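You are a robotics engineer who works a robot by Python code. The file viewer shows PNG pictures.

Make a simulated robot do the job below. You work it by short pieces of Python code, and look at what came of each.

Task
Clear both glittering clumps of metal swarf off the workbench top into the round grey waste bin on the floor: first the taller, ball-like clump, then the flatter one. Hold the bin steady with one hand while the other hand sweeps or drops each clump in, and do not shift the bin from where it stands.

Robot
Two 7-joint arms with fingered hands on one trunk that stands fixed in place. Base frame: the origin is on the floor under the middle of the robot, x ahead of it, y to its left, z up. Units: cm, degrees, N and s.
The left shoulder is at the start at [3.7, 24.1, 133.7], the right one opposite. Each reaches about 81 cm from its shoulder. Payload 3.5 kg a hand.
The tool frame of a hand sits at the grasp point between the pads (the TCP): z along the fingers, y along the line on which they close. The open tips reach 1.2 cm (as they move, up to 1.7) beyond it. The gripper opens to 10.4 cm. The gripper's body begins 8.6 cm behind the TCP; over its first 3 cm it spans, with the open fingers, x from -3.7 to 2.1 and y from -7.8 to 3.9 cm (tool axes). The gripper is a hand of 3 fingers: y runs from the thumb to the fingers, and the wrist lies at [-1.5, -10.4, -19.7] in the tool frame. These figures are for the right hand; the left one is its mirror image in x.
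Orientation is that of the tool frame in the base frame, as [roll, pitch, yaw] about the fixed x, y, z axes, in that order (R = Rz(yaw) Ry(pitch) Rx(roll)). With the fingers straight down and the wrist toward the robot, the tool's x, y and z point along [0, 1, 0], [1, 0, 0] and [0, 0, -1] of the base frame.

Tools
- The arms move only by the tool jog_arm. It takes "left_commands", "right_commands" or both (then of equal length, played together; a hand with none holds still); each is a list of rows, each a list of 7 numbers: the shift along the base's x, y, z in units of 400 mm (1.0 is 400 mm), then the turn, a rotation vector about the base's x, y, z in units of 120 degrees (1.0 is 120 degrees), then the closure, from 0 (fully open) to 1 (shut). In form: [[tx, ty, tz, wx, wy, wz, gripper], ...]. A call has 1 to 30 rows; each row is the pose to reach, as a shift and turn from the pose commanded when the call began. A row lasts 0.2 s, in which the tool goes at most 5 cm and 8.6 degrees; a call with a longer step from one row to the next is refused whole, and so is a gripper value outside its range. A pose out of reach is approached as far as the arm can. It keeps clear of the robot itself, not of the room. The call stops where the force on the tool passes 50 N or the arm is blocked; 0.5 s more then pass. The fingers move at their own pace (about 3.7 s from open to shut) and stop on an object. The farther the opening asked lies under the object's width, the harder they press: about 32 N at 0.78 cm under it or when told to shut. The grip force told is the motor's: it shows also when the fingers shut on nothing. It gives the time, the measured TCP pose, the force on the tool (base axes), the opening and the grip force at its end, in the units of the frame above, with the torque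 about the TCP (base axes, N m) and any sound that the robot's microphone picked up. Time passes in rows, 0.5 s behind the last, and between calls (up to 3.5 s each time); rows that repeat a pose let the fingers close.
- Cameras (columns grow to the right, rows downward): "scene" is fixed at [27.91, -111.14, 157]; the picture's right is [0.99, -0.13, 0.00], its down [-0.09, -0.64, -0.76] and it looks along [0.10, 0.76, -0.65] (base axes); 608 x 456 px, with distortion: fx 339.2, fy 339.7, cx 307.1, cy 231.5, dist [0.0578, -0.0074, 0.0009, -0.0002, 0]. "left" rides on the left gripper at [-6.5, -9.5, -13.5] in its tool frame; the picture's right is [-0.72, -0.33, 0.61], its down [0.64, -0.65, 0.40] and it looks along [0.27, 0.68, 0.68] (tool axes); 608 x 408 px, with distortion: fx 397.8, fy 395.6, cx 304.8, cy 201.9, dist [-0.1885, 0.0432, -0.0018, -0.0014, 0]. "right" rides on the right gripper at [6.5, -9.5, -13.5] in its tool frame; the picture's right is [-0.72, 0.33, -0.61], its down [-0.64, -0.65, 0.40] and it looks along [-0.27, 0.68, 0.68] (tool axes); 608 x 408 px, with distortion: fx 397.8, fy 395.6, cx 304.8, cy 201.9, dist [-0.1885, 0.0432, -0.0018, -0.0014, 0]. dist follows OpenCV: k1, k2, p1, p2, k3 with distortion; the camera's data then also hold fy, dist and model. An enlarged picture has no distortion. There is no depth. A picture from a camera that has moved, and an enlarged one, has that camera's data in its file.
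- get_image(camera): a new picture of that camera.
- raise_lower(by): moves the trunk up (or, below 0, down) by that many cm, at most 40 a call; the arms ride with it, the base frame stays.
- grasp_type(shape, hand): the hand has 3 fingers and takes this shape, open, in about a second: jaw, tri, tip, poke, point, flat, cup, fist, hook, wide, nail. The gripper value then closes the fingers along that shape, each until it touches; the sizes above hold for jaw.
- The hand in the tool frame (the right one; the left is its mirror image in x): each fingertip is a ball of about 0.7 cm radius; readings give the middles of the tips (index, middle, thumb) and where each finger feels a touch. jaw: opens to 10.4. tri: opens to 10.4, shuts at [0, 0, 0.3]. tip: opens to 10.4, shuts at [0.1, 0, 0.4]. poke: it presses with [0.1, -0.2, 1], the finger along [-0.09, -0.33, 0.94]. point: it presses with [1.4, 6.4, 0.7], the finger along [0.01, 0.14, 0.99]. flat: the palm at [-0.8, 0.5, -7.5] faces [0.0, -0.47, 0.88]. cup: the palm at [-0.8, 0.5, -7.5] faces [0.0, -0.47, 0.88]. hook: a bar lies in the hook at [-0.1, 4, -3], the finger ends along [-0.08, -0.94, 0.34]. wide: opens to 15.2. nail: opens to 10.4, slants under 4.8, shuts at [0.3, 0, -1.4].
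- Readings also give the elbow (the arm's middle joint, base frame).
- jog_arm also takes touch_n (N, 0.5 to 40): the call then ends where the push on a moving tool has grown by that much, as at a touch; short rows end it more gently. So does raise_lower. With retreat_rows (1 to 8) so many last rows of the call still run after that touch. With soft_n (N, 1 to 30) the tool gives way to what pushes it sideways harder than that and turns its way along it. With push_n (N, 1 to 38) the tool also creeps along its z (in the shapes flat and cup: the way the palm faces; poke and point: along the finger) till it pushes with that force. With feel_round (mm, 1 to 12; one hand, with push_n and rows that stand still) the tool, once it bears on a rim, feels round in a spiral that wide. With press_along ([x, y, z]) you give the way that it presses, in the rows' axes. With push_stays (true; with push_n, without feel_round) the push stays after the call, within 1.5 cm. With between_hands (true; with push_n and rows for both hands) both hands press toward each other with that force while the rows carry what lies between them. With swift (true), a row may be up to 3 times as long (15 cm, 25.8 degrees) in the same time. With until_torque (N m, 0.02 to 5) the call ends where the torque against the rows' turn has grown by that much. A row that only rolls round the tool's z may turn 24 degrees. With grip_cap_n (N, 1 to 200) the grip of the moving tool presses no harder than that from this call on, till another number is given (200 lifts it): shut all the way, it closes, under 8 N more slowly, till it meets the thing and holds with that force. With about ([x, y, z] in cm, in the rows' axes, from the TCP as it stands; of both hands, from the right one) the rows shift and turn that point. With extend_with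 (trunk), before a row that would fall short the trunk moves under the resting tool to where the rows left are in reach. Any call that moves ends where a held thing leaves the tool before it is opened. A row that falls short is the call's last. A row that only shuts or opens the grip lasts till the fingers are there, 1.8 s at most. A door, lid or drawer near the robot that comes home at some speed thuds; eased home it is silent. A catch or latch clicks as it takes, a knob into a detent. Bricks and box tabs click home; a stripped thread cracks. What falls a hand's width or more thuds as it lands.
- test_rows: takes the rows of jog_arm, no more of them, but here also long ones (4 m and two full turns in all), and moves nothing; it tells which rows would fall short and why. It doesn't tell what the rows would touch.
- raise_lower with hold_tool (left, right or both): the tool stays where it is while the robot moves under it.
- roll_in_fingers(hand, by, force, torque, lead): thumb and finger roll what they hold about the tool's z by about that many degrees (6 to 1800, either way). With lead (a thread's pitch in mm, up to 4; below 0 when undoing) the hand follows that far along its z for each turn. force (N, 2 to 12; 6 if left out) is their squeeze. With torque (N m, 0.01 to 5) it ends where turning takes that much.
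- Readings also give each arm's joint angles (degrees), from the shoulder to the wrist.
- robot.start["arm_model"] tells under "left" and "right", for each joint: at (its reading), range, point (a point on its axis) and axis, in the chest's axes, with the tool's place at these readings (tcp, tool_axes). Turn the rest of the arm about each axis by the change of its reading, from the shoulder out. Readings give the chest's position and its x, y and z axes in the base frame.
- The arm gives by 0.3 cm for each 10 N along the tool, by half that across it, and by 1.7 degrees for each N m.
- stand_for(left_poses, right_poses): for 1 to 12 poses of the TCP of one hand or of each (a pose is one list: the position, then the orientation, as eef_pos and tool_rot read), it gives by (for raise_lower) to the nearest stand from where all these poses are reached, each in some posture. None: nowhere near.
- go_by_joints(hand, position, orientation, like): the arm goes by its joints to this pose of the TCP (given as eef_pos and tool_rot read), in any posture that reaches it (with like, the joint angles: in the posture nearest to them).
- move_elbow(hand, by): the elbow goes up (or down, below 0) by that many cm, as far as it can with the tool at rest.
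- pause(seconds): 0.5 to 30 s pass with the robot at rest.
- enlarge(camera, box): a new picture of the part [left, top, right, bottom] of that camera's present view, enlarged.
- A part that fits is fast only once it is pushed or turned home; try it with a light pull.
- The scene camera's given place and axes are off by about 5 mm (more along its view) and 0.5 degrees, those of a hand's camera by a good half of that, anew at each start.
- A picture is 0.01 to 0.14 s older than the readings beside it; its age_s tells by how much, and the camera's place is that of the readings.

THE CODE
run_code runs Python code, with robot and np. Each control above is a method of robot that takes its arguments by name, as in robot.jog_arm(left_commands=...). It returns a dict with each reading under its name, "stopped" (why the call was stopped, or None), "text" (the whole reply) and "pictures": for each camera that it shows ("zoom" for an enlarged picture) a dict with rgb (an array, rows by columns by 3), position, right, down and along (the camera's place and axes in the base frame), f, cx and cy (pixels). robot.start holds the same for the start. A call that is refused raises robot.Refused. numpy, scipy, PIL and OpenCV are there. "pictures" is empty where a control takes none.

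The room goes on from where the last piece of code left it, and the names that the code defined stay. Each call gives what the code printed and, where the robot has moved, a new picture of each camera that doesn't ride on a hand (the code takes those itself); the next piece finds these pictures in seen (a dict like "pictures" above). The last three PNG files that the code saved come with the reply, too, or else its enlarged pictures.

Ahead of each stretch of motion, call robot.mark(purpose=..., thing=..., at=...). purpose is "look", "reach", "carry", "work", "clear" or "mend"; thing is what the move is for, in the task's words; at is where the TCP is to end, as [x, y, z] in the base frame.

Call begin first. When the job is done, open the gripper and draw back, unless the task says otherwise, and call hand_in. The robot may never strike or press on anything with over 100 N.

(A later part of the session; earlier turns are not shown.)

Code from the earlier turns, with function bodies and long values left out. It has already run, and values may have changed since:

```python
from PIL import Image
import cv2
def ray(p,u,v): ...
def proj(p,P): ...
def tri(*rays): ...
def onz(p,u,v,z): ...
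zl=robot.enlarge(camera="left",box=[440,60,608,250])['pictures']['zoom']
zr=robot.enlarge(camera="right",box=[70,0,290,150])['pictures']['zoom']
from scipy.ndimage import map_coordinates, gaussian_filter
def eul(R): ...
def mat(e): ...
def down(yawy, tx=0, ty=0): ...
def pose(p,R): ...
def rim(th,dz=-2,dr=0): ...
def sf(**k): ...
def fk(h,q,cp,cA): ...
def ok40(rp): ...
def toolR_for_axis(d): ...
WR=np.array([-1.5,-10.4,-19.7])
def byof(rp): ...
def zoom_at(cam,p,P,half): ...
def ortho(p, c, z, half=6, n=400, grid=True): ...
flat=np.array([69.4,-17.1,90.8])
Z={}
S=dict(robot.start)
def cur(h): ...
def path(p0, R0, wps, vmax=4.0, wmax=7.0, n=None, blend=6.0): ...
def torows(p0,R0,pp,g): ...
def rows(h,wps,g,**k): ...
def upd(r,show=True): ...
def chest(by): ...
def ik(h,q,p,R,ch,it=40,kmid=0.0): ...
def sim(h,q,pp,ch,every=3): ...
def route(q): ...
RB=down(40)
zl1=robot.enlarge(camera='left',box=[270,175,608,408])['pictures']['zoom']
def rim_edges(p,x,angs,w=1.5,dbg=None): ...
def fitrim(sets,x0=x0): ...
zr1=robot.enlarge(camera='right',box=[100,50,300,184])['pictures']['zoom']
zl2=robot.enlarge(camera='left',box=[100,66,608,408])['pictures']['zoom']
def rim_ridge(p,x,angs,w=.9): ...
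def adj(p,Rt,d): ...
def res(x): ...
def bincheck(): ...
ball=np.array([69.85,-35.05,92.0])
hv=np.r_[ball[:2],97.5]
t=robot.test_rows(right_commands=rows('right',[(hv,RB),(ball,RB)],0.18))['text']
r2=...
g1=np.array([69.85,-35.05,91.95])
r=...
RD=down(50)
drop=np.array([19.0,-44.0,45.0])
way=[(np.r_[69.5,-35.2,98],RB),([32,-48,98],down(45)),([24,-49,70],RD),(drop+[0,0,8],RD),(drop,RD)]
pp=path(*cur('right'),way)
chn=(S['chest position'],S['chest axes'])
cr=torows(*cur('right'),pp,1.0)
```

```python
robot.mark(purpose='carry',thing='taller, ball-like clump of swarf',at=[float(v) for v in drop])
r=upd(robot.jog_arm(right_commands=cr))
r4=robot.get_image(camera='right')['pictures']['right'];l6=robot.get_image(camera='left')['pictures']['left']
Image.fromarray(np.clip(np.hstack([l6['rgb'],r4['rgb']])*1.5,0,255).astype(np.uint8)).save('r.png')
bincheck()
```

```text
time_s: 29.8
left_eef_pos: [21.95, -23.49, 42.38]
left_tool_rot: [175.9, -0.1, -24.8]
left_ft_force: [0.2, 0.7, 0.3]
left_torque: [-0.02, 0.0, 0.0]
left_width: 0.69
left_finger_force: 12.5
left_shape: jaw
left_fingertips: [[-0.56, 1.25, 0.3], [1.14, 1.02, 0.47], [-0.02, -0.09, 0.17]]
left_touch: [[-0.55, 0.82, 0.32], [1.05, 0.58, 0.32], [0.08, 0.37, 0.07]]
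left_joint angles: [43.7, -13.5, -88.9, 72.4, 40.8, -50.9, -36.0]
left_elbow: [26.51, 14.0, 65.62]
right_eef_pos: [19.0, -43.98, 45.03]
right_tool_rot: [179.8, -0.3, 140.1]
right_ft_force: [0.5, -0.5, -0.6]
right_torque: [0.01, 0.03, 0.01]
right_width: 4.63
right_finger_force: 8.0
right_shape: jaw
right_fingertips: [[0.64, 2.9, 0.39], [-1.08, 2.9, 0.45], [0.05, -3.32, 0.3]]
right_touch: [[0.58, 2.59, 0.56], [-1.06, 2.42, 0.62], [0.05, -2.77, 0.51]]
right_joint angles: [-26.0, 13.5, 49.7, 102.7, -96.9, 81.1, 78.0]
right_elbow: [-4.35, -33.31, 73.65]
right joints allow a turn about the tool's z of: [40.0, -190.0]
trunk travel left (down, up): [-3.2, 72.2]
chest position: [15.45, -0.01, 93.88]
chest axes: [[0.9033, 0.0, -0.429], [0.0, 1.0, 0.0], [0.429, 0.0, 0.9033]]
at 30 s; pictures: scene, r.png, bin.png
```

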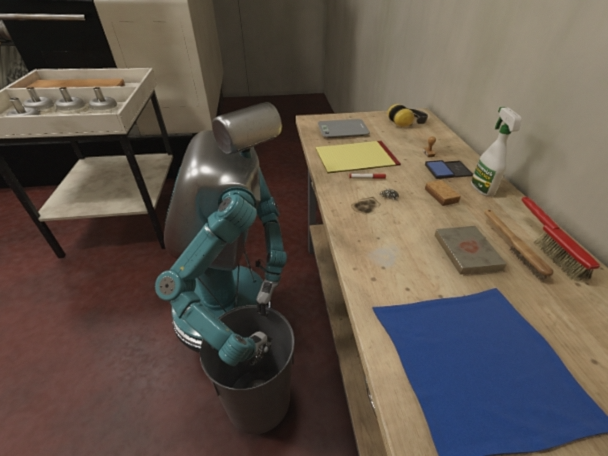

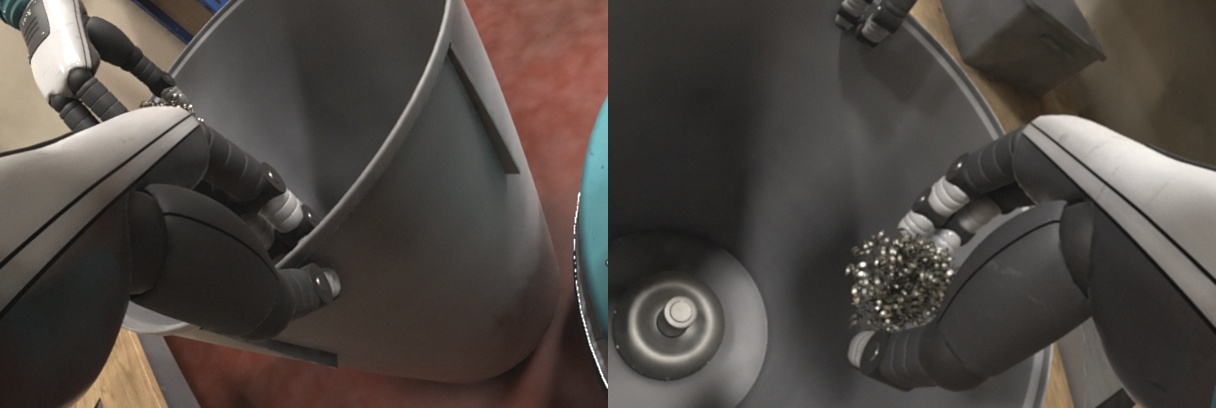

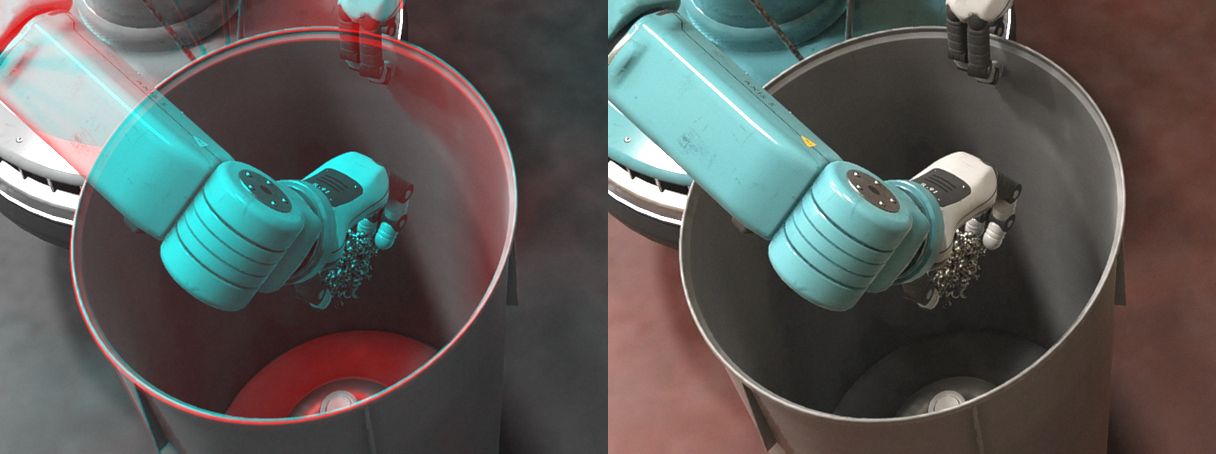

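```python
robot.mark(purpose='clear',thing='taller, ball-like clump of swarf',at=[float(v) for v in drop])
r=upd(robot.jog_arm(right_commands=[[0,0,0,0,0,0,0.2]]))
r5=robot.get_image(camera='right')['pictures']['right']
Image.fromarray(np.clip(r5['rgb']*1.5,0,255).astype(np.uint8)).save('r.png')
bincheck()
# flat clump: outline from the earlier views
ims=[ortho(p,flat,90.8) for p in (Z['flat','left'],Z['flat','r1'],r2)]
Image.fromarray(np.hstack(ims)).save('o.png')
print('stain tip',tri(ray(zr,133,144),ray(zr1,403,235),ray(r2,158/2-.25,220/2-.25)),tri(ray(zr,133,144),ray(zr1,403,235),ray(r2,158/2-.25,220/2-.25),ray(zl,297,325)))
```

```text
time_s: 31.1
left_eef_pos: [21.94, -23.49, 42.38]
left_tool_rot: [175.9, -0.1, -24.8]
left_ft_force: [0.8, 0.8, 0.1]
left_mean force: [0.08, 0.01, -0.03]
left_torque: [-0.02, -0.03, -0.01]
left_width: 0.69
left_finger_force: 11.9
left_shape: jaw
left_fingertips: [[-0.56, 1.25, 0.3], [1.14, 1.02, 0.47], [-0.02, -0.09, 0.17]]
left_touch: [[-0.64, 0.77, 0.31], [1.04, 0.54, 0.28], [0.14, 0.44, 0.15]]
left_joint angles: [43.7, -13.5, -88.9, 72.4, 40.8, -50.9, -36.0]
left_elbow: [26.51, 14.0, 65.62]
right_eef_pos: [19.01, -43.98, 45.07]
right_tool_rot: [179.8, -0.3, 140.1]
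right_ft_force: [1.4, 0.2, -1.2]
right_mean force: [-0.09, 0.11, -0.07]
right_torque: [0.02, 0.03, 0.02]
right_width: 8.51
right_finger_force: 0.1
right_shape: jaw
right_fingertips: [[0.58, 4.89, 0.47], [-1.11, 4.92, 0.46], [-0.02, -5.04, 0.36]]
right_joint angles: [-26.0, 13.5, 49.8, 102.8, -96.9, 81.1, 78.1]
right_elbow: [-4.02, -32.96, 73.6]
right joints allow a turn about the tool's z of: [40.0, -190.0]
trunk travel left (down, up): [-3.2, 72.2]
chest position: [15.45, -0.01, 93.88]
chest axes: [[0.9033, 0.0, -0.429], [0.0, 1.0, 0.0], [0.429, 0.0, 0.9033]]
heard: thud, thud
stain tip (array([ 67.12, -16.87,  85.66]), [2.26, 1.79, 1.42]) (array([ 66.21, -17.4 ,  86.34]), [2.46, 1.98, 1.02, 1.14])
at 31 s; pictures: scene, r.png, bin.png, o.png
```

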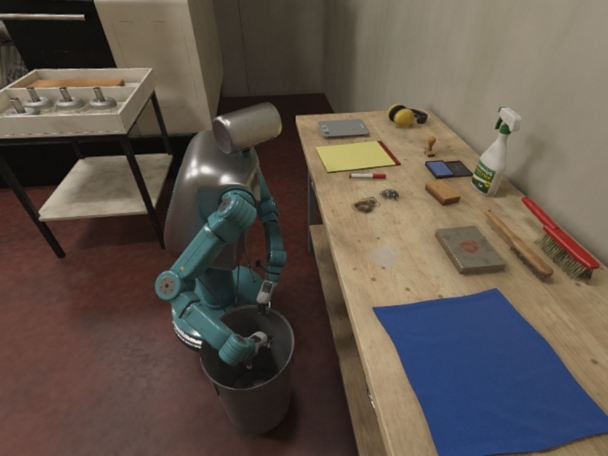

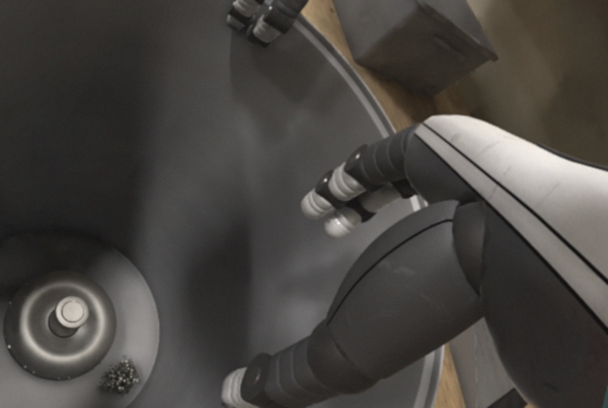

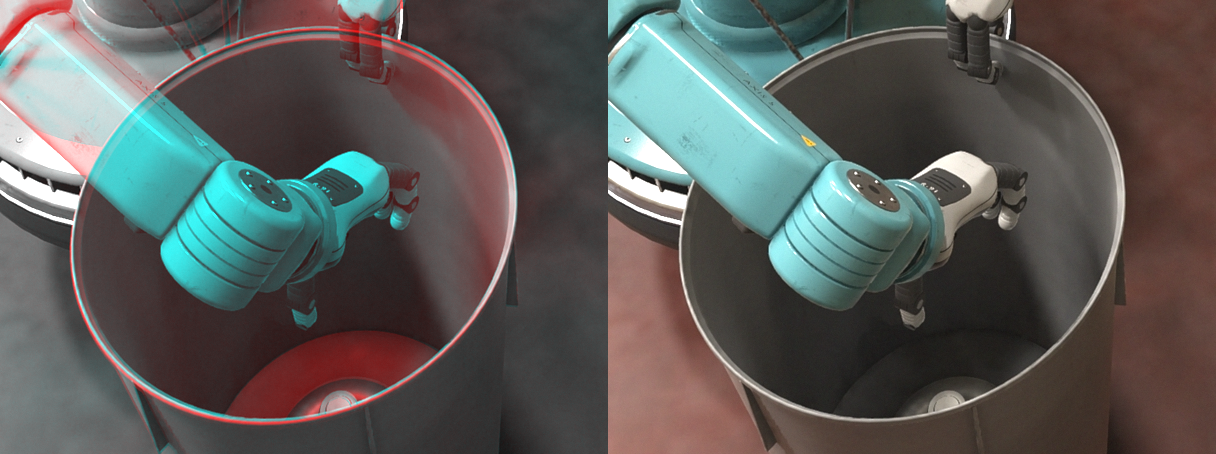

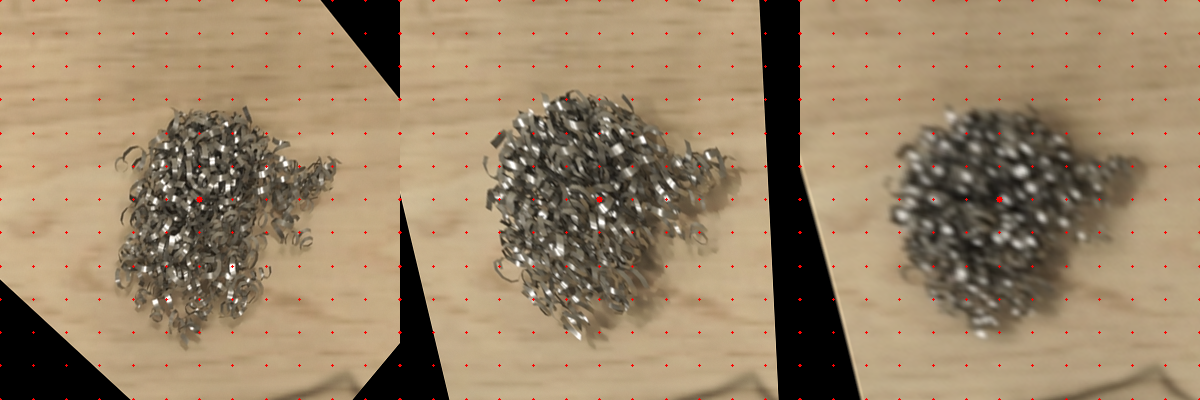

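```python
chn=(S['chest position'],S['chest axes'])
g2=np.array([68.9,-17.0,91.2])
def family(p,R,seed):
    out=[]
    for q3 in range(0,130,15):
        s=np.array(seed,float);s[2]=q3;s[0]=5-0.55*q3;s[4]=-0.6*q3
        q,e=ik('right',s,p,R,chn,it=120)
        if e<.05: out.append((q.round(0),fk('right',q,*chn)[2][3].round(0)))
    return out
for yw,ty in((60,0),(70,0),(70,-10),(70,-15)):
    R=down(yw,0,ty);print('yaw',yw,ty,'wrist',g2+R@WR)
    for z in (91.2,96):
        F=family(np.r_[g2[:2],z],R,[-20,140,50,65,-30,65,135])
        print('  z',z,F[0] if F else None, F[-1] if F else None)
RF=down(70,0,-10)
way=[(drop+[0,0,8],RD),([24,-49,70],RD),([32,-47,100],RD),(np.r_[g2[:2],96.5],RF)]
pp=path(*cur('right'),way,vmax=4.3);print(len(pp))
sim('right',S['right_joint angles'],pp,chn,2)
t=robot.test_rows(right_commands=torows(*cur('right'),pp,.2));print({k:v for k,v in t.items() if k!='pictures'})
```

```text
yaw 60 0 wrist [ 65.   -26.76 110.9 ]
  z 91.2 (array([-29., 147.,  62.,  69., -40.,  63., 146.]), array([ 40., -38., 107.])) (array([-54., 145., 109.,  69., -76.,  82., 158.]), array([ 43., -39.,  99.]))
  z 96 None None
yaw 70 0 wrist [ 66.75 -27.29 110.9 ]
  z 91.2 (array([-41., 147.,  82.,  62., -51.,  75., 139.]), array([ 42., -38., 104.])) (array([-49., 147.,  98.,  62., -63.,  81., 143.]), array([ 43., -38., 101.]))
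  z 96 None None
yaw 70 -10 wrist [ 63.52 -26.11 110.86]
  z 91.2 (array([-24., 147.,  55.,  75., -37.,  56., 132.]), array([ 38., -39., 109.])) (array([-55., 143., 110.,  75., -78.,  80., 148.]), array([ 43., -40.,  98.]))
  z 96 (array([-28., 147.,  71.,  67., -47.,  68., 137.]), array([ 39., -38., 108.])) (array([-49., 147., 109.,  67., -76.,  85., 147.]), array([ 43., -38., 101.]))
yaw 70 -15 wrist [ 61.91 -25.52 110.62]
  z 91.2 (array([-19., 147.,  49.,  80., -36.,  49., 131.]), array([ 37., -39., 111.])) (array([-55., 141., 109.,  80., -81.,  77., 149.]), array([ 42., -41.,  98.]))
  z 96 (array([-21., 147.,  60.,  73., -42.,  60., 135.]), array([ 38., -38., 110.])) (array([-49., 145., 110.,  73., -79.,  82., 148.]), array([ 42., -39., 101.]))
28
0 [ 19. -44.  46.] q [-27.  13.  51. 105. -96.  82.  79.] err 0.0 elb [ -4. -33.  74.] wr [ 14. -53.  66.]
2 [ 19. -44.  52.] q [-32.  14.  57. 115. -91.  86.  87.] err 0.0 elb [ -6. -34.  76.] wr [ 14. -53.  72.]
4 [ 21. -46.  60.] q [-35.  20.  68. 121. -83.  91.  97.] err 0.0 elb [ -6. -37.  78.] wr [ 15. -55.  80.]
6 [ 23. -48.  67.] q [-37.  29.  79. 121. -73.  96. 107.] err 0.0 elb [ -5. -41.  81.] wr [ 18. -57.  87.]
8 [ 25. -49.  75.] q [-39.  39.  91. 121. -63. 100. 118.] err 0.0 elb [ -2. -45.  84.] wr [ 20. -58.  95.]
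10 [ 28. -48.  83.] q [-42.  49. 105. 118. -54. 104. 130.] err 0.0 elb [  1. -49.  87.] wr [ 22. -57. 103.]
12 [ 30. -48.  91.] q [-46.  62. 120. 111. -49. 110. 143.] err 0.0 elb [  5. -52.  91.] wr [ 24. -57. 111.]
14 [ 32. -46.  98.] q [-56.  76. 139. 102. -48. 115. 154.] err 0.0 elb [ 12. -54.  94.] wr [ 27. -55. 118.]
16 [ 38. -42.  99.] q [-59.  88. 144. 103. -51. 112. 161.] err 0.0 elb [ 18. -54.  95.] wr [ 32. -51. 119.]
18 [ 44. -37.  99.] q [-61. 100. 142. 105. -58. 106. 165.] err 0.0 elb [ 24. -53.  96.] wr [ 39. -46. 119.]
20 [ 51. -32.  98.] q [-61. 113. 138. 102. -67. 102. 166.] err 0.0 elb [ 31. -51.  96.] wr [ 45. -41. 118.]
22 [ 57. -27.  98.] q [-60. 126. 134.  94. -75.  99. 163.] err 0.0 elb [ 37. -47.  97.] wr [ 52. -36. 117.]
24 [ 63. -21.  97.] q [-58. 139. 129.  82. -83.  96. 156.] err 0.0 elb [ 41. -42.  98.] wr [ 58. -31. 117.]
26 [ 68. -18.  97.] q [-52. 147. 117.  69. -80.  89. 148.] err 0.0 elb [ 43. -38. 100.] wr [ 63. -27. 116.]
27 [ 69. -17.  96.] q [-46. 147. 106.  66. -73.  84. 146.] err 0.0 elb [ 42. -38. 102.] wr [ 63. -26. 116.]
{'stopped': None, 'text': 'every row is in reach\nright fingertips at the last pose, as now bent (base frame): [[70.1, -12.3, 95.9], [71.6, -12.9, 96.2], [67.2, -21.8, 96.1]]', 'every row is in reach': '', 'right fingertips at the last pose, as now bent (base frame)': [[70.1, -12.3, 95.9], [71.6, -12.9, 96.2], [67.2, -21.8, 96.1]]}
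at 31 s; pictures: scene
```

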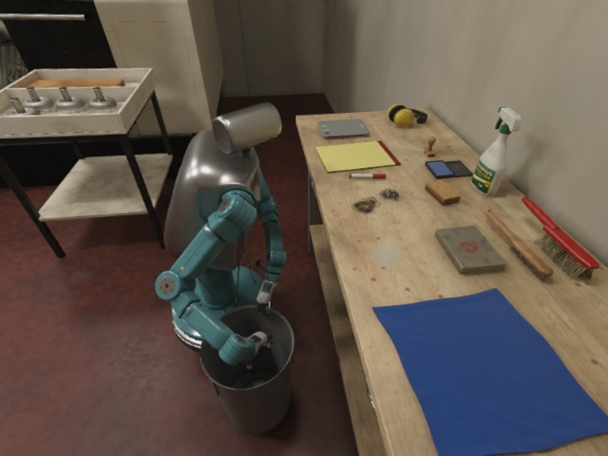

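```python
RF=down(66,0,-12);hv2=np.r_[g2[:2],95.5]
for top in ([33,-46,101],[33,-46,108]):
    way=[(drop+[0,0,8],RD),([24,-49,70],RD),(top,RD),(hv2+[-5,-4,3],RF),(hv2,RF),(g2,RF)]
    pp=path(*cur('right'),way,vmax=4.5);print(len(pp))
    sim('right',S['right_joint angles'],pp[:],chn,3)
way=[(drop+[0,0,8],RD),([24,-49,70],RD),([32,-47,100],RD)]
pp=path(*cur('right'),way,vmax=4.3);qa=sim('right',S['right_joint angles'],pp,chn,50)
qb=family(hv2,RF,[-20,140,50,65,-30,65,135])[0][0];print(qb)
for a in np.linspace(0,1,9):
    T,TR,pts=fk('right',qa+(qb-qa)*a,*chn);print(T.round(0),TR[:,2],pts[3].round(0))
```

```text
28
0 [ 19. -44.  46.] q [-27.  13.  51. 105. -96.  82.  79.] err 0.0 elb [ -4. -33.  74.] wr [ 13. -53.  66.]
3 [ 20. -45.  56.] q [-34.  17.  63. 119. -87.  89.  93.] err 0.0 elb [ -6. -35.  77.] wr [ 14. -54.  76.]
6 [ 24. -48.  68.] q [-37.  30.  81. 121. -72.  97. 109.] err 0.0 elb [ -4. -42.  81.] wr [ 18. -57.  88.]
9 [ 27. -48.  81.] q [-41.  46. 100. 120. -57. 102. 128.] err 0.0 elb [ -0. -48.  86.] wr [ 22. -57. 101.]
12 [ 31. -47.  93.] q [-47.  67. 123. 109. -48. 111. 147.] err 0.0 elb [  7. -53.  92.] wr [ 25. -56. 113.]
15 [ 37. -43. 101.] q [-59.  89. 147. 101. -51. 115. 163.] err 0.1 elb [ 18. -54.  96.] wr [ 31. -52. 120.]
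18 [ 47. -35. 100.] q [-60. 108. 143. 103. -64. 107. 168.] err 0.0 elb [ 28. -52.  96.] wr [ 41. -43. 120.]
21 [ 57. -27.  99.] q [-59. 128. 136.  95. -78. 101. 164.] err 0.0 elb [ 37. -47.  97.] wr [ 51. -35. 119.]
24 [ 67. -19.  97.] q [-58. 146. 129.  77. -90.  94. 155.] err 0.0 elb [ 43. -39.  98.] wr [ 60. -27. 116.]
27 [ 69. -17.  91.] q [-62. 145. 122.  79. -90.  85. 154.] err 0.0 elb [ 43. -39.  96.] wr [ 62. -25. 111.]
30
0 [ 19. -44.  46.] q [-27.  13.  51. 105. -96.  82.  79.] err 0.0 elb [ -4. -33.  74.] wr [ 13. -53.  66.]
3 [ 20. -45.  56.] q [-34.  17.  63. 119. -87.  89.  92.] err 0.0 elb [ -6. -35.  77.] wr [ 14. -54.  76.]
6 [ 23. -48.  68.] q [-37.  30.  80. 121. -72.  97. 108.] err 0.0 elb [ -4. -42.  81.] wr [ 18. -57.  88.]
9 [ 27. -48.  81.] q [-41.  45. 101. 120. -57. 103. 126.] err 0.0 elb [ -1. -47.  86.] wr [ 21. -57. 100.]
12 [ 30. -47.  93.] q [-48.  64. 125. 109. -47. 112. 146.] err 0.0 elb [  6. -52.  91.] wr [ 24. -56. 113.]
15 [ 33. -46. 105.] q [-55.  82. 147.  98. -47. 115. 161.] err 3.9 elb [ 14. -54.  95.] wr [ 25. -55. 121.]
18 [ 41. -40. 106.] q [-22. 103. 113.  93. -54. 115. 166.] err 0.0 elb [ 24. -53. 100.] wr [ 35. -48. 125.]
21 [ 51. -32. 103.] q [-31. 113. 108.  96. -60.  98. 162.] err 0.0 elb [ 29. -51. 102.] wr [ 45. -40. 122.]
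24 [ 60. -24. 100.] q [-38. 128. 103.  88. -68.  86. 157.] err 0.0 elb [ 36. -46. 103.] wr [ 54. -32. 119.]
27 [ 69. -17.  95.] q [-45. 143. 100.  75. -74.  76. 152.] err 0.0 elb [ 41. -40. 102.] wr [ 62. -26. 114.]
29 [ 69. -17.  91.] q [-48. 141.  99.  79. -75.  72. 153.] err 0.0 elb [ 41. -41. 100.] wr [ 62. -25. 111.]
0 [ 19. -44.  46.] q [-27.  13.  51. 105. -96.  82.  79.] err 0.0 elb [ -4. -33.  74.] wr [ 14. -53.  66.]
16 [ 32. -47. 100.] q [-66.  75. 147.  98. -45. 115. 151.] err 1.0 elb [ 11. -54.  96.] wr [ 26. -57. 119.]
[-22. 147.  61.  73. -44.  61. 140.]
[ 32. -47.  99.] [ 0.    0.02 -1.  ] [ 11. -54.  96.]
[ 38. -45.  99.] [ 0.02  0.14 -0.99] [ 16. -54.  95.]
[ 45. -41.  98.] [ 0.02  0.23 -0.97] [ 21. -54.  95.]
[ 50. -36.  98.] [ 0.    0.27 -0.96] [ 25. -53.  96.]
[ 55. -31.  98.] [-0.01  0.27 -0.96] [ 29. -51.  98.]
[ 59. -26.  97.] [-0.    0.23 -0.97] [ 33. -49. 101.]
[ 62. -22.  96.] [ 0.03  0.15 -0.99] [ 35. -46. 104.]
[ 65. -19.  96.] [ 0.1   0.04 -0.99] [ 37. -42. 107.]
[ 69. -17.  96.] [ 0.2  -0.09 -0.98] [ 38. -38. 110.]
at 31 s; pictures: none, as the robot has not moved
```

```python
RF=down(68,0,-12);hv2=np.r_[g2[:2]+[-.5,.2],96.0]
way=[(drop+[0,0,8],RD),([24,-49,70],RD),([31,-47,98],RD)]
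cr=rows('right',way,.2,vmax=4.3)
t=robot.test_rows(right_commands=cr)['text'];print(t)
qb=family(hv2,RF,[-20,140,50,65,-30,65,135])[0][0];print(qb)
if t.startswith('every row'):
    robot.mark(purpose='reach',thing='flatter clump of swarf',at=[float(v) for v in g2])
    r=upd(robot.jog_arm(right_commands=cr),False)
    qa=np.array(S['right_joint angles']);print(r['stopped'],S['right_eef_pos'],qa,S['right_elbow'])
    okk=not r['stopped']
    for a in np.linspace(0,1,11):
        T,TR,pts=fk('right',qa+(qb-qa)*a,*chn);low=min((T+TR@np.array(v))[2] for v in([0,5.5,1.2],[0,-5.5,1.2]))
        de=np.hypot(max(44.5-pts[3][0],0),max(pts[3][2]-90,0));print(T.round(0),round(low,1),pts[3].round(0),round(de,1))
        okk&=low>93.3 and de>11
    if okk:
        r=upd(robot.go_by_joints(hand='right',position=[float(v) for v in hv2],orientation=[float(v) for v in eul(RF)],like=[float(v) for v in qb]))
        r6=robot.get_image(camera='right')['pictures']['right'];Image.fromarray(r6['rgb']).resize((1216,816),Image.LANCZOS).save('r.png')
        Z['flat','r6']=zoom_at('right',r6,flat,150)
        zs2=robot.enlarge(camera='scene',box=[340,150,440,225])['pictures']['zoom']
        Image.fromarray(np.hstack([ortho(Z['flat','r6'],flat,90.8),zs2['rgb'][:400]])).save('o.png')
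```

```text
every row is in reach
right fingertips at the last pose, as now bent (base frame): [[33.7, -43.0, 97.5], [35.0, -44.1, 97.5], [27.8, -50.9, 97.6]]
[-22. 147.  61.  73. -43.  62. 138.]
None [30.98, -47.18, 97.94] [-59.3  72.8 140.6 101.4 -45.9 115.2 150.9] [9.91, -53.27, 94.51]
[ 31. -47.  98.] 96.7 [ 10. -53.  95.] 34.9
[ 36. -45.  98.] 96.0 [ 14. -54.  94.] 30.9
[ 41. -42.  98.] 95.7 [ 18. -54.  95.] 27.0
[ 46. -39.  98.] 95.6 [ 22. -54.  96.] 23.3
[ 50. -35.  98.] 95.5 [ 26. -53.  97.] 20.2
[ 54. -32.  98.] 95.3 [ 29. -51.  99.] 17.9
[ 57. -28.  97.] 95.1 [ 32. -50. 101.] 16.7
[ 60. -24.  97.] 94.7 [ 34. -47. 103.] 16.7
[ 63. -21.  96.] 94.4 [ 36. -45. 105.] 17.6
[ 66. -19.  96.] 94.2 [ 37. -42. 108.] 19.2
[ 68. -17.  96.] 94.3 [ 38. -38. 110.] 21.1
time_s: 37.6
left_eef_pos: [21.98, -23.5, 42.38]
left_tool_rot: [175.9, -0.1, -24.9]
left_ft_force: [-1.1, -0.3, 0.8]
left_torque: [-0.03, -0.02, -0.02]
left_width: 0.57
left_finger_force: 11.8
left_shape: jaw
left_fingertips: [[-0.62, 1.32, 0.43], [1.14, 1.02, 0.47], [-0.02, -0.09, 0.17]]
left_touch: [[-0.61, 0.91, 0.39], [1.0, 0.61, 0.32], [0.02, 0.51, 0.11]]
left_joint angles: [43.5, -13.5, -88.6, 72.5, 40.6, -51.2, -36.3]
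left_elbow: [26.28, 14.21, 65.76]
right_eef_pos: [68.38, -16.85, 96.0]
right_tool_rot: [-179.8, 12.0, 158.0]
right_ft_force: [0.0, 0.1, 0.3]
right_torque: [0.02, -0.03, 0.0]
right_width: 8.52
right_finger_force: 0.1
right_shape: jaw
right_fingertips: [[0.58, 4.89, 0.47], [-1.11, 4.92, 0.46], [-0.02, -5.04, 0.36]]
right_joint angles: [-22.9, 146.8, 63.3, 72.1, -44.1, 63.0, 139.1]
right_elbow: [37.92, -38.4, 109.53]
trunk travel left (down, up): [-3.2, 72.2]
chest position: [15.5, 0.15, 93.77]
chest axes: [[0.9032, 0.0001, -0.4292], [0.0, 1.0, 0.0001], [0.4292, -0.0001, 0.9032]]
at 38 s; pictures: scene, r.png, o.png
```

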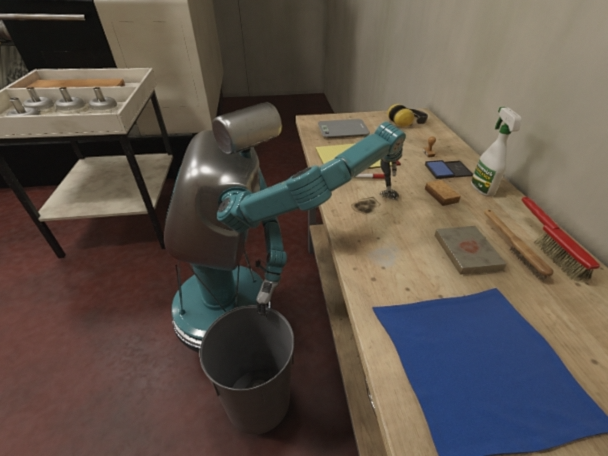

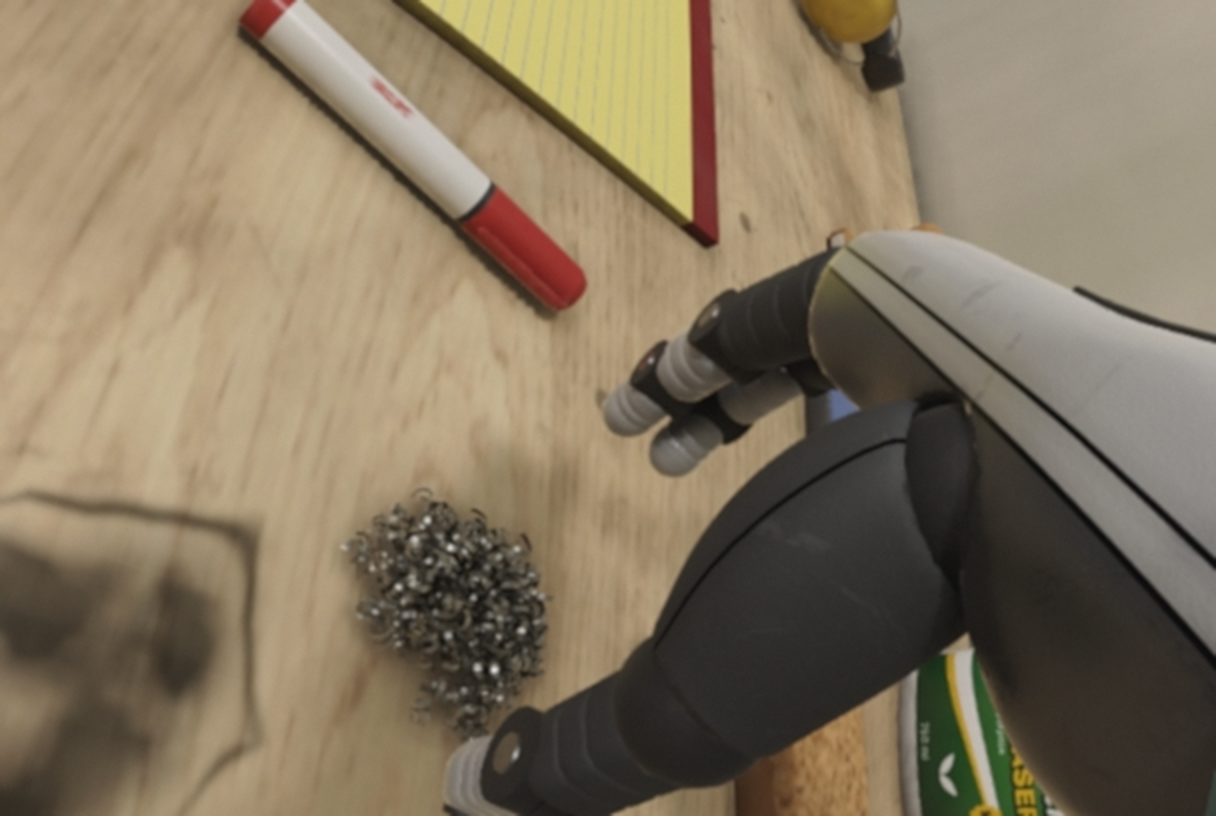

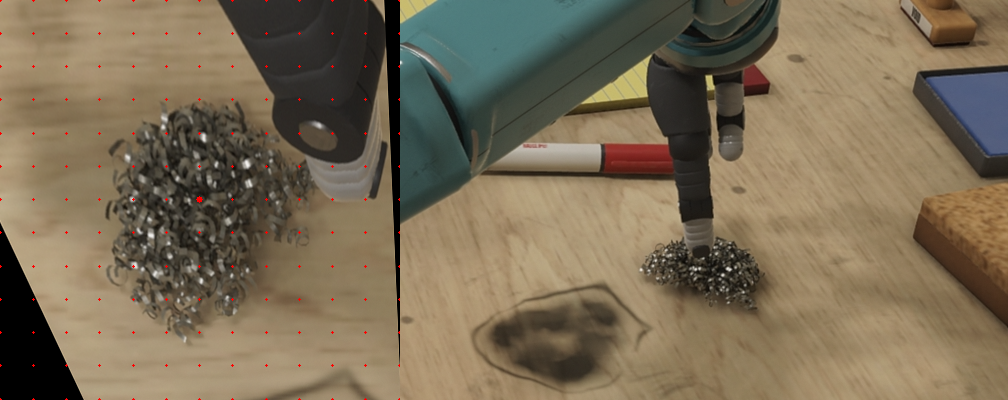

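```python
print(tri(ray(zr,133,144),ray(zr1,332,115),ray(r2,100/2-.25,101/2-.25),ray(r6,251/2-.25,535/2-.25)))
def ncc(a,b):
    a=a-gaussian_filter(a,8);b=b-gaussian_filter(b,8);a=gaussian_filter(a,1.5);b=gaussian_filter(b,1.5);return (a*b).sum()/np.sqrt((a*a).sum()*(b*b).sum())
c=[61.5,-19.5]
for z in np.arange(89.2,90.8,.2):
    o=[ortho(p,c,z,half=3,n=120,grid=False)[...,1].astype(float) for p in(r6,zr1,zr)]
    print(round(z,1),round(ncc(o[0],o[1]),2),round(ncc(o[0],o[2]),2),round(ncc(o[1],o[2]),2))
print('marker',onz(r6,280,146,90.7))
```

```text
(array([ 63.18, -16.85,  90.38]), [0.27, 0.05, 0.16, 0.21])
89.2 -0.17 -0.02 0.01
89.4 -0.17 -0.01 0.02
89.6 -0.15 0.01 0.09
89.8 -0.03 0.03 0.23
90.0 0.22 0.07 0.35
90.2 0.55 0.12 0.41
90.4 0.79 0.2 0.39
90.6 0.84 0.34 0.29
marker [70.98 -5.31 90.7 ]
at 38 s; pictures: none, as the robot has not moved
```

```python
g2=np.array([68.85,-16.9,91.6])
r=upd(robot.jog_arm(right_commands=rows('right',[(g2,RF)],np.linspace(.21,.27,6),n=6),grip_cap_n=8,touch_n=4),False)
print(r['stopped'],r['right_eef_pos'],r['right_ft_force'],r.get('right_touch'))
if not r['stopped']:
    r=upd(robot.jog_arm(right_commands=[[0,0,0,0,0,0,1.0]],grip_cap_n=8))
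r7=robot.get_image(camera='right')['pictures']['right'];Image.fromarray(r7['rgb']).save('r.png')
Image.fromarray(robot.enlarge(camera='scene',box=[340,150,440,225])['pictures']['zoom']['rgb']).save('z.png')
```

```text
None [68.99, -16.82, 91.64] [-0.4, 0.3, 0.3] None
time_s: 41.8
left_eef_pos: [21.97, -23.5, 42.39]
left_tool_rot: [175.9, -0.1, -24.9]
left_ft_force: [-0.2, -0.6, 0.8]
left_mean force: [-0.02, 0.01, 0.07]
left_torque: [0.0, 0.02, 0.03]
left_width: 0.56
left_finger_force: 11.9
left_shape: jaw
left_fingertips: [[-0.62, 1.32, 0.43], [1.14, 1.02, 0.47], [-0.02, -0.09, 0.17]]
left_touch: [[-0.63, 0.91, 0.38], [1.0, 0.61, 0.44], [0.03, 0.45, 0.13]]
left_joint angles: [43.5, -13.5, -88.6, 72.5, 40.6, -51.2, -36.3]
left_elbow: [26.28, 14.21, 65.76]
right_eef_pos: [68.87, -16.88, 91.78]
right_tool_rot: [179.7, 11.9, 158.0]
right_ft_force: [-0.1, 0.1, 2.8]
right_mean force: [-0.41, -0.06, 1.01]
right_torque: [-0.04, -0.02, -0.01]
right_width: 5.51
right_finger_force: 4.4
right_shape: jaw
right_fingertips: [[0.64, 3.33, 0.42], [-1.11, 3.3, 0.39], [-0.04, -3.72, 0.25]]
right_touch: [[0.43, 3.0, 0.97], [-0.71, 3.21, 1.23], [0.04, -3.41, 0.77]]
right_joint angles: [-25.4, 144.7, 60.7, 77.5, -45.3, 56.2, 139.1]
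right_elbow: [38.14, -39.19, 108.23]
right joints allow a turn about the tool's z of: [20.0, -10.0]
trunk travel left (down, up): [-3.2, 72.2]
chest position: [15.49, 0.17, 93.77]
chest axes: [[0.9033, 0.0, -0.4291], [0.0, 1.0, -0.0001], [0.4291, 0.0001, 0.9033]]
at 42 s; pictures: scene, r.png, z.png
```

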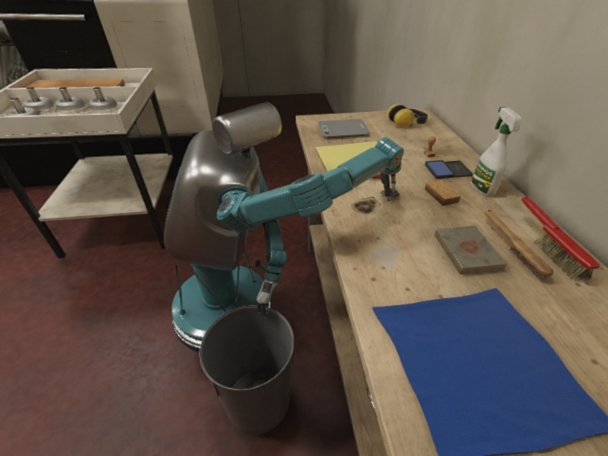

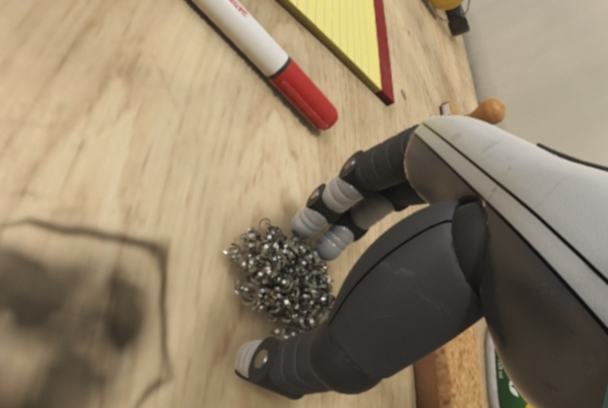

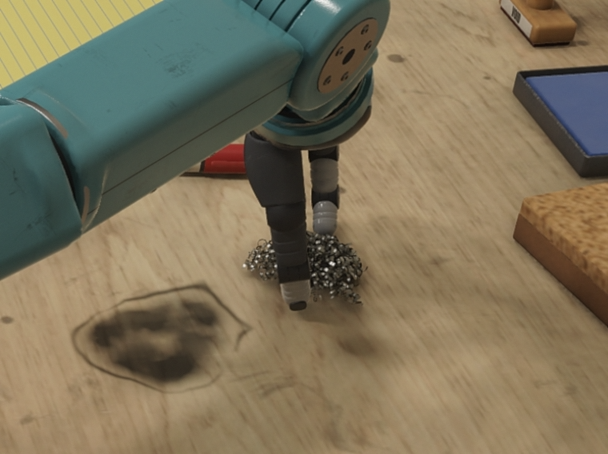

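```python
r=upd(robot.pause(seconds=0.5),False)
for k in r:
    if k.startswith('right'):print(k,r[k])
zz=robot.enlarge(camera='right',box=[150,190,440,404])['pictures']['zoom']
p,R=cur('right');tips=[p+R@np.array(t_) for t_ in S['right_fingertips']];tch=[p+R@np.array(t_) for t_ in S['right_touch']];print(np.array(tips),np.array(tch))
def dots(z,fn):
    im=cv2.resize(z['rgb'],None,fx=2,fy=2,interpolation=cv2.INTER_CUBIC)
    for P,c in((tips,(0,255,0)),(tch,(255,0,0)),([np.r_[t_[:2],90] for t_ in tips],(0,0,255))):
        for u,v in proj(z,P):cv2.circle(im,(int(round(2*u+.5)),int(round(2*v+.5))),4,c,-1)
    Image.fromarray(im).save(fn)
dots(zz,'a.png')
zs3=robot.enlarge(camera='scene',box=[360,170,420,215])['pictures']['zoom'];dots(zs3,'b.png')
Image.fromarray(np.hstack([ortho(Z['flat','r6'],flat,90.8),ortho(zz,flat,90.8)])).save('o.png')
```

```text
right_eef_pos [68.89, -16.87, 91.81]
right_tool_rot [179.7, 11.9, 158.0]
right_ft_force [-1.2, 0.7, 4.3]
right_mean force [-0.85, 0.17, 3.23]
right_torque [-0.01, 0.0, -0.05]
right_width 5.44
right_finger_force 4.5
right_shape jaw
right_fingertips [[0.64, 3.33, 0.42], [-1.11, 3.16, 0.38], [-0.04, -3.72, 0.25]]
right_touch [[0.47, 2.92, 0.9], [-0.69, 3.0, 1.19], [0.09, -3.32, 0.83]]
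right_joint angles [-25.4, 144.8, 60.8, 77.3, -45.3, 56.2, 139.0]
right_elbow [38.55, -39.44, 108.1]
[[ 69.63 -13.58  91.28]
 [ 71.15 -14.37  91.68]
 [ 67.58 -20.35  91.55]] [[ 69.73 -14.05  90.85]
 [ 70.87 -14.43  90.8 ]
 [ 67.73 -19.98  90.96]]
at 42 s; pictures: scene, a.png, b.png, o.png
```

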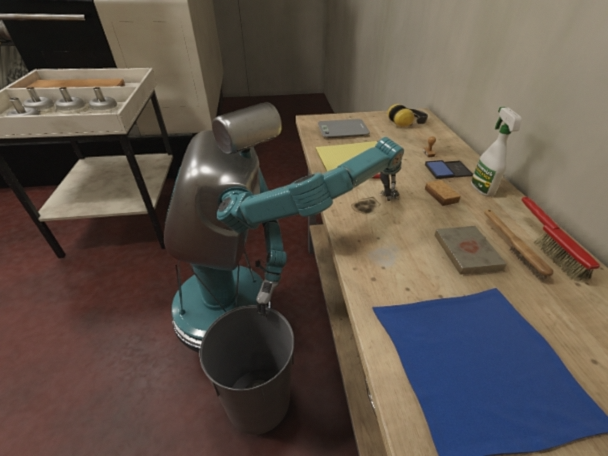

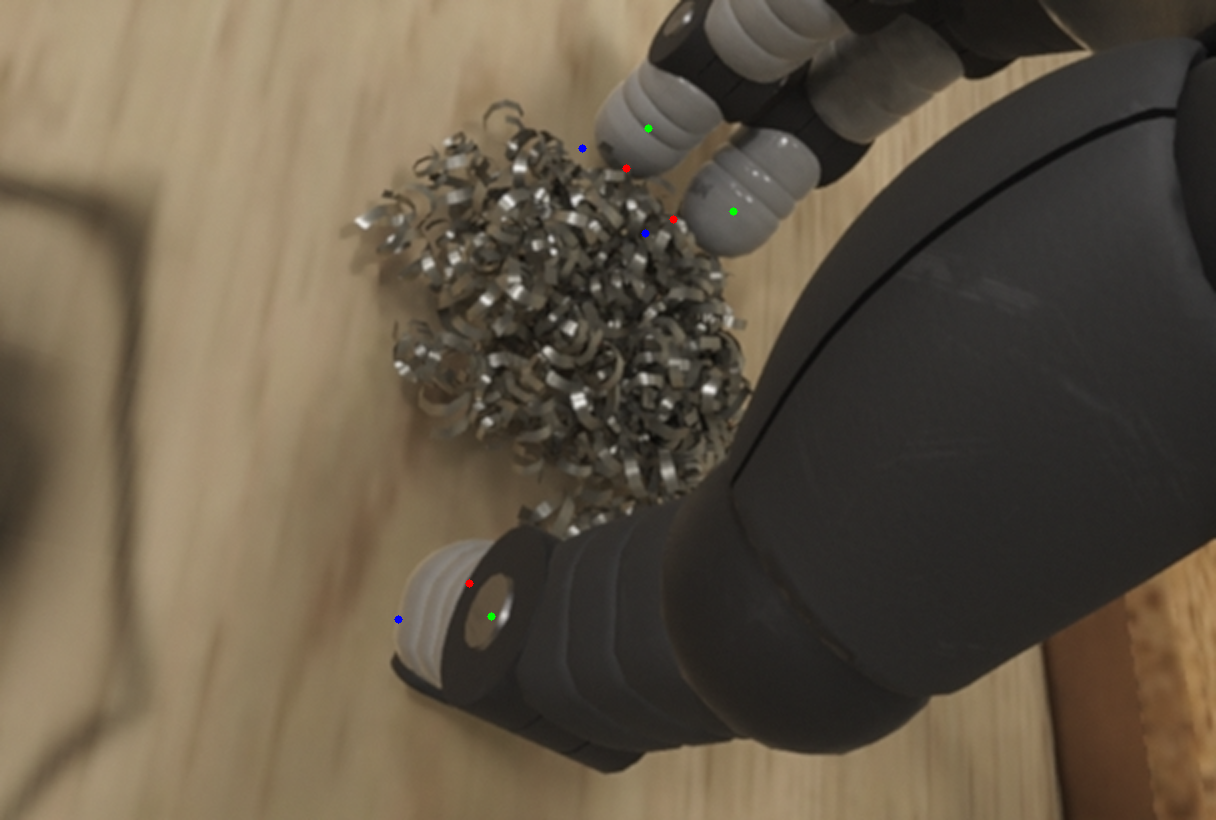

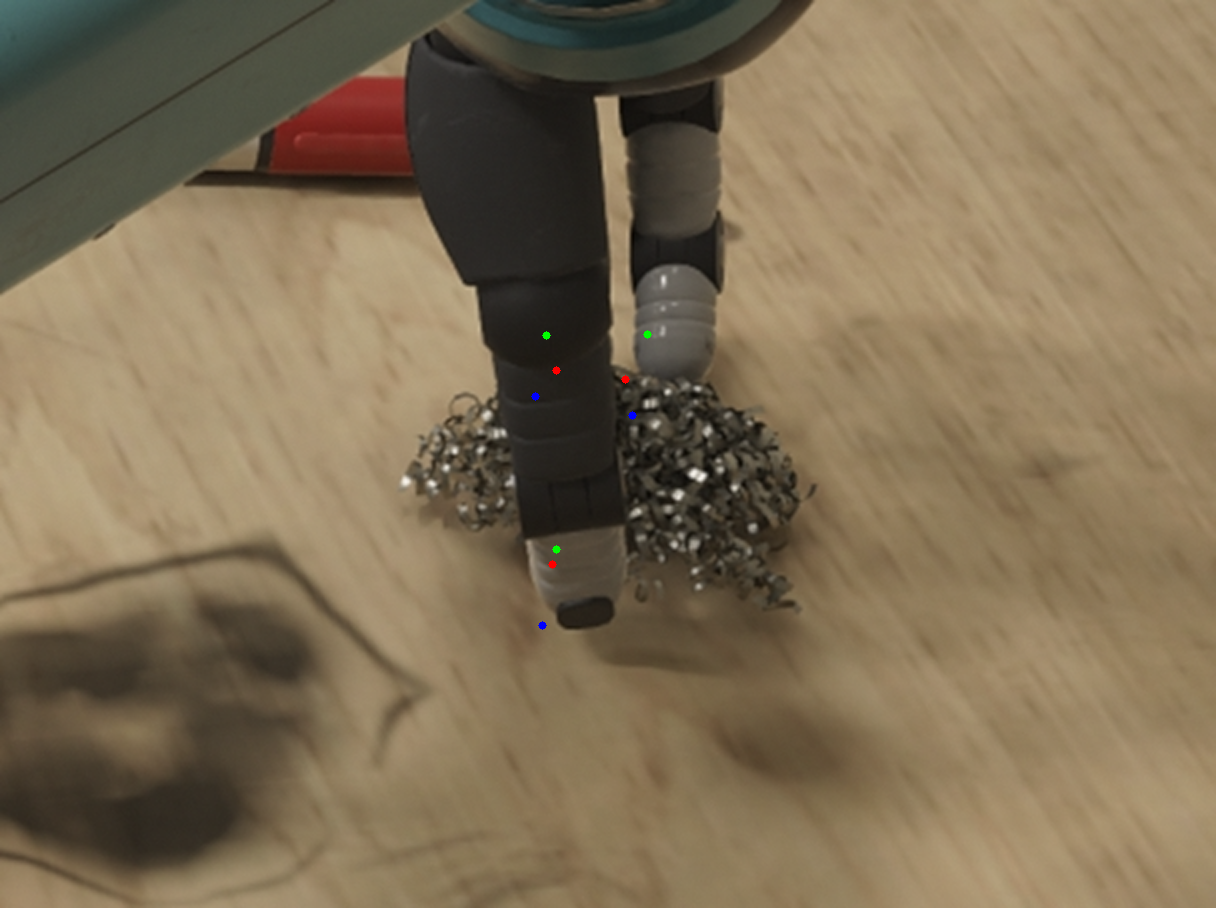

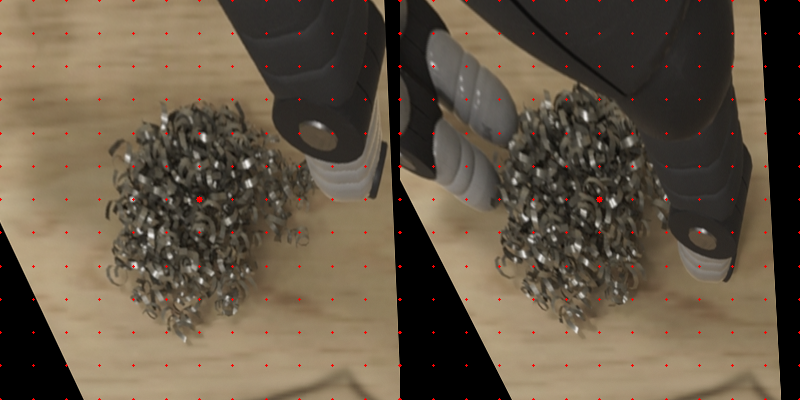

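```python
RF2=down(68,-1.5,-5);g3=np.array([68.8,-16.9,90.85])
p0,R0=cur('right')
pp=path(p0,R0,[(np.r_[g3[:2],91.55],RF2)],n=3)+[(np.r_[g3[:2],z],RF2) for z in np.arange(91.43,90.8,-.12)]
cr=torows(p0,R0,pp,.28)
t=robot.test_rows(right_commands=cr)['text'];print(t)
sim('right',S['right_joint angles'],pp,chn,4)
if t.startswith('every row'):
    robot.mark(purpose='mend',thing='flatter clump of swarf',at=[68.8,-16.9,91.1])
    r=upd(robot.jog_arm(right_commands=[[0,0,0,0,0,0,.28]]),False);print(r['right_eef_pos'],r['right_width'],r.get('right_touch'))
    cr=torows(*cur('right'),pp,.28)
    r=upd(robot.jog_arm(right_commands=cr,touch_n=2.5),False)
    print(r['stopped'])
    for k in r:
        if k.startswith('right'):print(k,r[k])
    Image.fromarray(robot.enlarge(camera='right',box=[150,190,440,404])['pictures']['zoom']['rgb']).save('a.png')
    Image.fromarray(robot.enlarge(camera='scene',box=[360,170,420,215])['pictures']['zoom']['rgb']).save('b.png')
```

```text
every row is in reach
right fingertips at the last pose, as now bent (base frame): [[69.5, -13.6, 90.2], [71.0, -14.3, 90.4], [67.4, -20.3, 90.2]]
0 [ 69. -17.  92.] q [-26. 145.  61.  76. -44.  58. 138.] err 0.0 elb [ 39. -39. 108.] wr [ 63. -26. 111.]
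4 [ 69. -17.  91.] q [-29. 146.  63.  71. -40.  62. 136.] err 0.0 elb [ 39. -39. 107.] wr [ 65. -27. 111.]
8 [ 69. -17.  91.] q [-29. 145.  63.  72. -40.  61. 136.] err 0.0 elb [ 39. -39. 107.] wr [ 65. -27. 110.]
[68.85, -16.76, 91.68] 7.45 None
stopped in row 8 (right hand): the force on the tool changed by as much as was asked; the commanded pose now lies on the row's line, as far along as the tool got
right_eef_pos [68.79, -17.11, 91.29]
right_tool_rot [178.5, 5.3, 158.2]
right_ft_force [0.2, 0.1, 0.6]
right_torque [-0.03, 0.0, -0.03]
right_width 7.32
right_finger_force 0.1
right_shape jaw
right_fingertips [[0.63, 4.35, 0.42], [-1.09, 4.4, 0.45], [-0.03, -4.43, 0.23]]
right_touch [None, None, [0.39, -5.04, 1.1]]
right_joint angles [-28.8, 145.6, 62.4, 71.1, -39.6, 61.6, 135.8]
right_elbow [39.28, -39.09, 107.24]
right joints allow a turn about the tool's z of [20.0, -10.0]
at 46 s; pictures: scene, a.png, b.png
```

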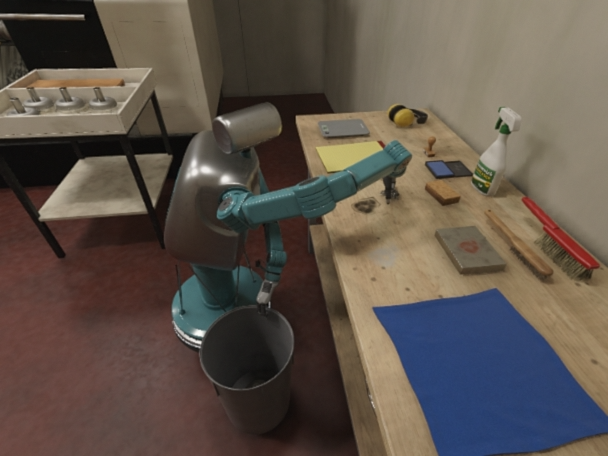

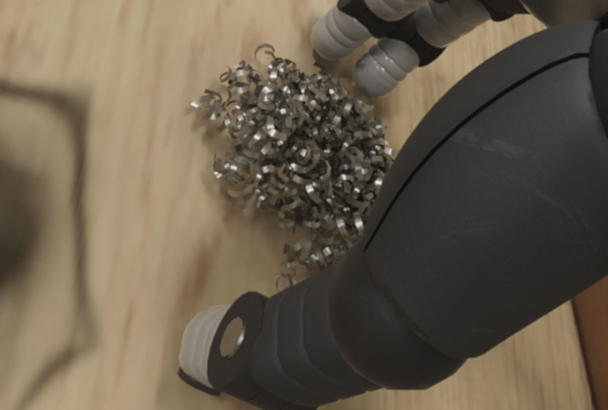

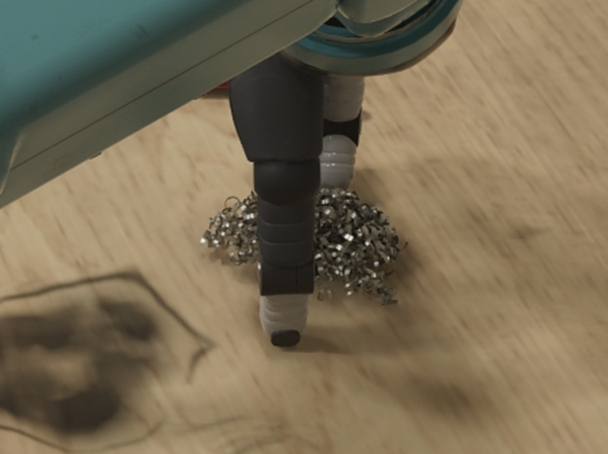

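```python
r=upd(robot.jog_arm(right_commands=[[0,0,0,0,0,0,1.0]]*3,grip_cap_n=8),False)
print(r['stopped'])
for k in r:
    if k.startswith('right'):print(k,r[k])
p,R=cur('right');print([ (R@(np.array(b)-np.array(a))).round(2) if b else None for a,b in zip(S['right_fingertips'],S['right_touch'])])
Image.fromarray(robot.enlarge(camera='right',box=[150,190,440,404])['pictures']['zoom']['rgb']).save('a.png')
Image.fromarray(robot.enlarge(camera='scene',box=[360,170,420,215])['pictures']['zoom']['rgb']).save('b.png')
```

```text
None
right_eef_pos [68.69, -16.9, 91.46]
right_tool_rot [178.4, 5.4, 158.2]
right_ft_force [-0.1, 0.7, 3.8]
right_mean force [-0.34, 0.04, 2.0]
right_torque [0.01, -0.01, 0.01]
right_width 6.08
right_finger_force 4.8
right_shape jaw
right_fingertips [[0.61, 3.65, 0.39], [-1.16, 3.8, 0.48], [0.06, -3.86, 0.31]]
right_touch [[0.54, 3.32, 0.76], [-0.73, 3.89, 1.22], [-0.14, -3.5, 0.7]]
right_joint angles [-28.8, 145.6, 62.5, 71.1, -39.6, 61.6, 135.9]
right_elbow [39.22, -39.16, 107.12]
right joints allow a turn about the tool's z of [20.0, -10.0]
[array([-0.02, -0.34, -0.37]), array([-0.29,  0.24, -0.77]), array([ 0.36,  0.26, -0.36])]
at 48 s; pictures: scene, a.png, b.png
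```

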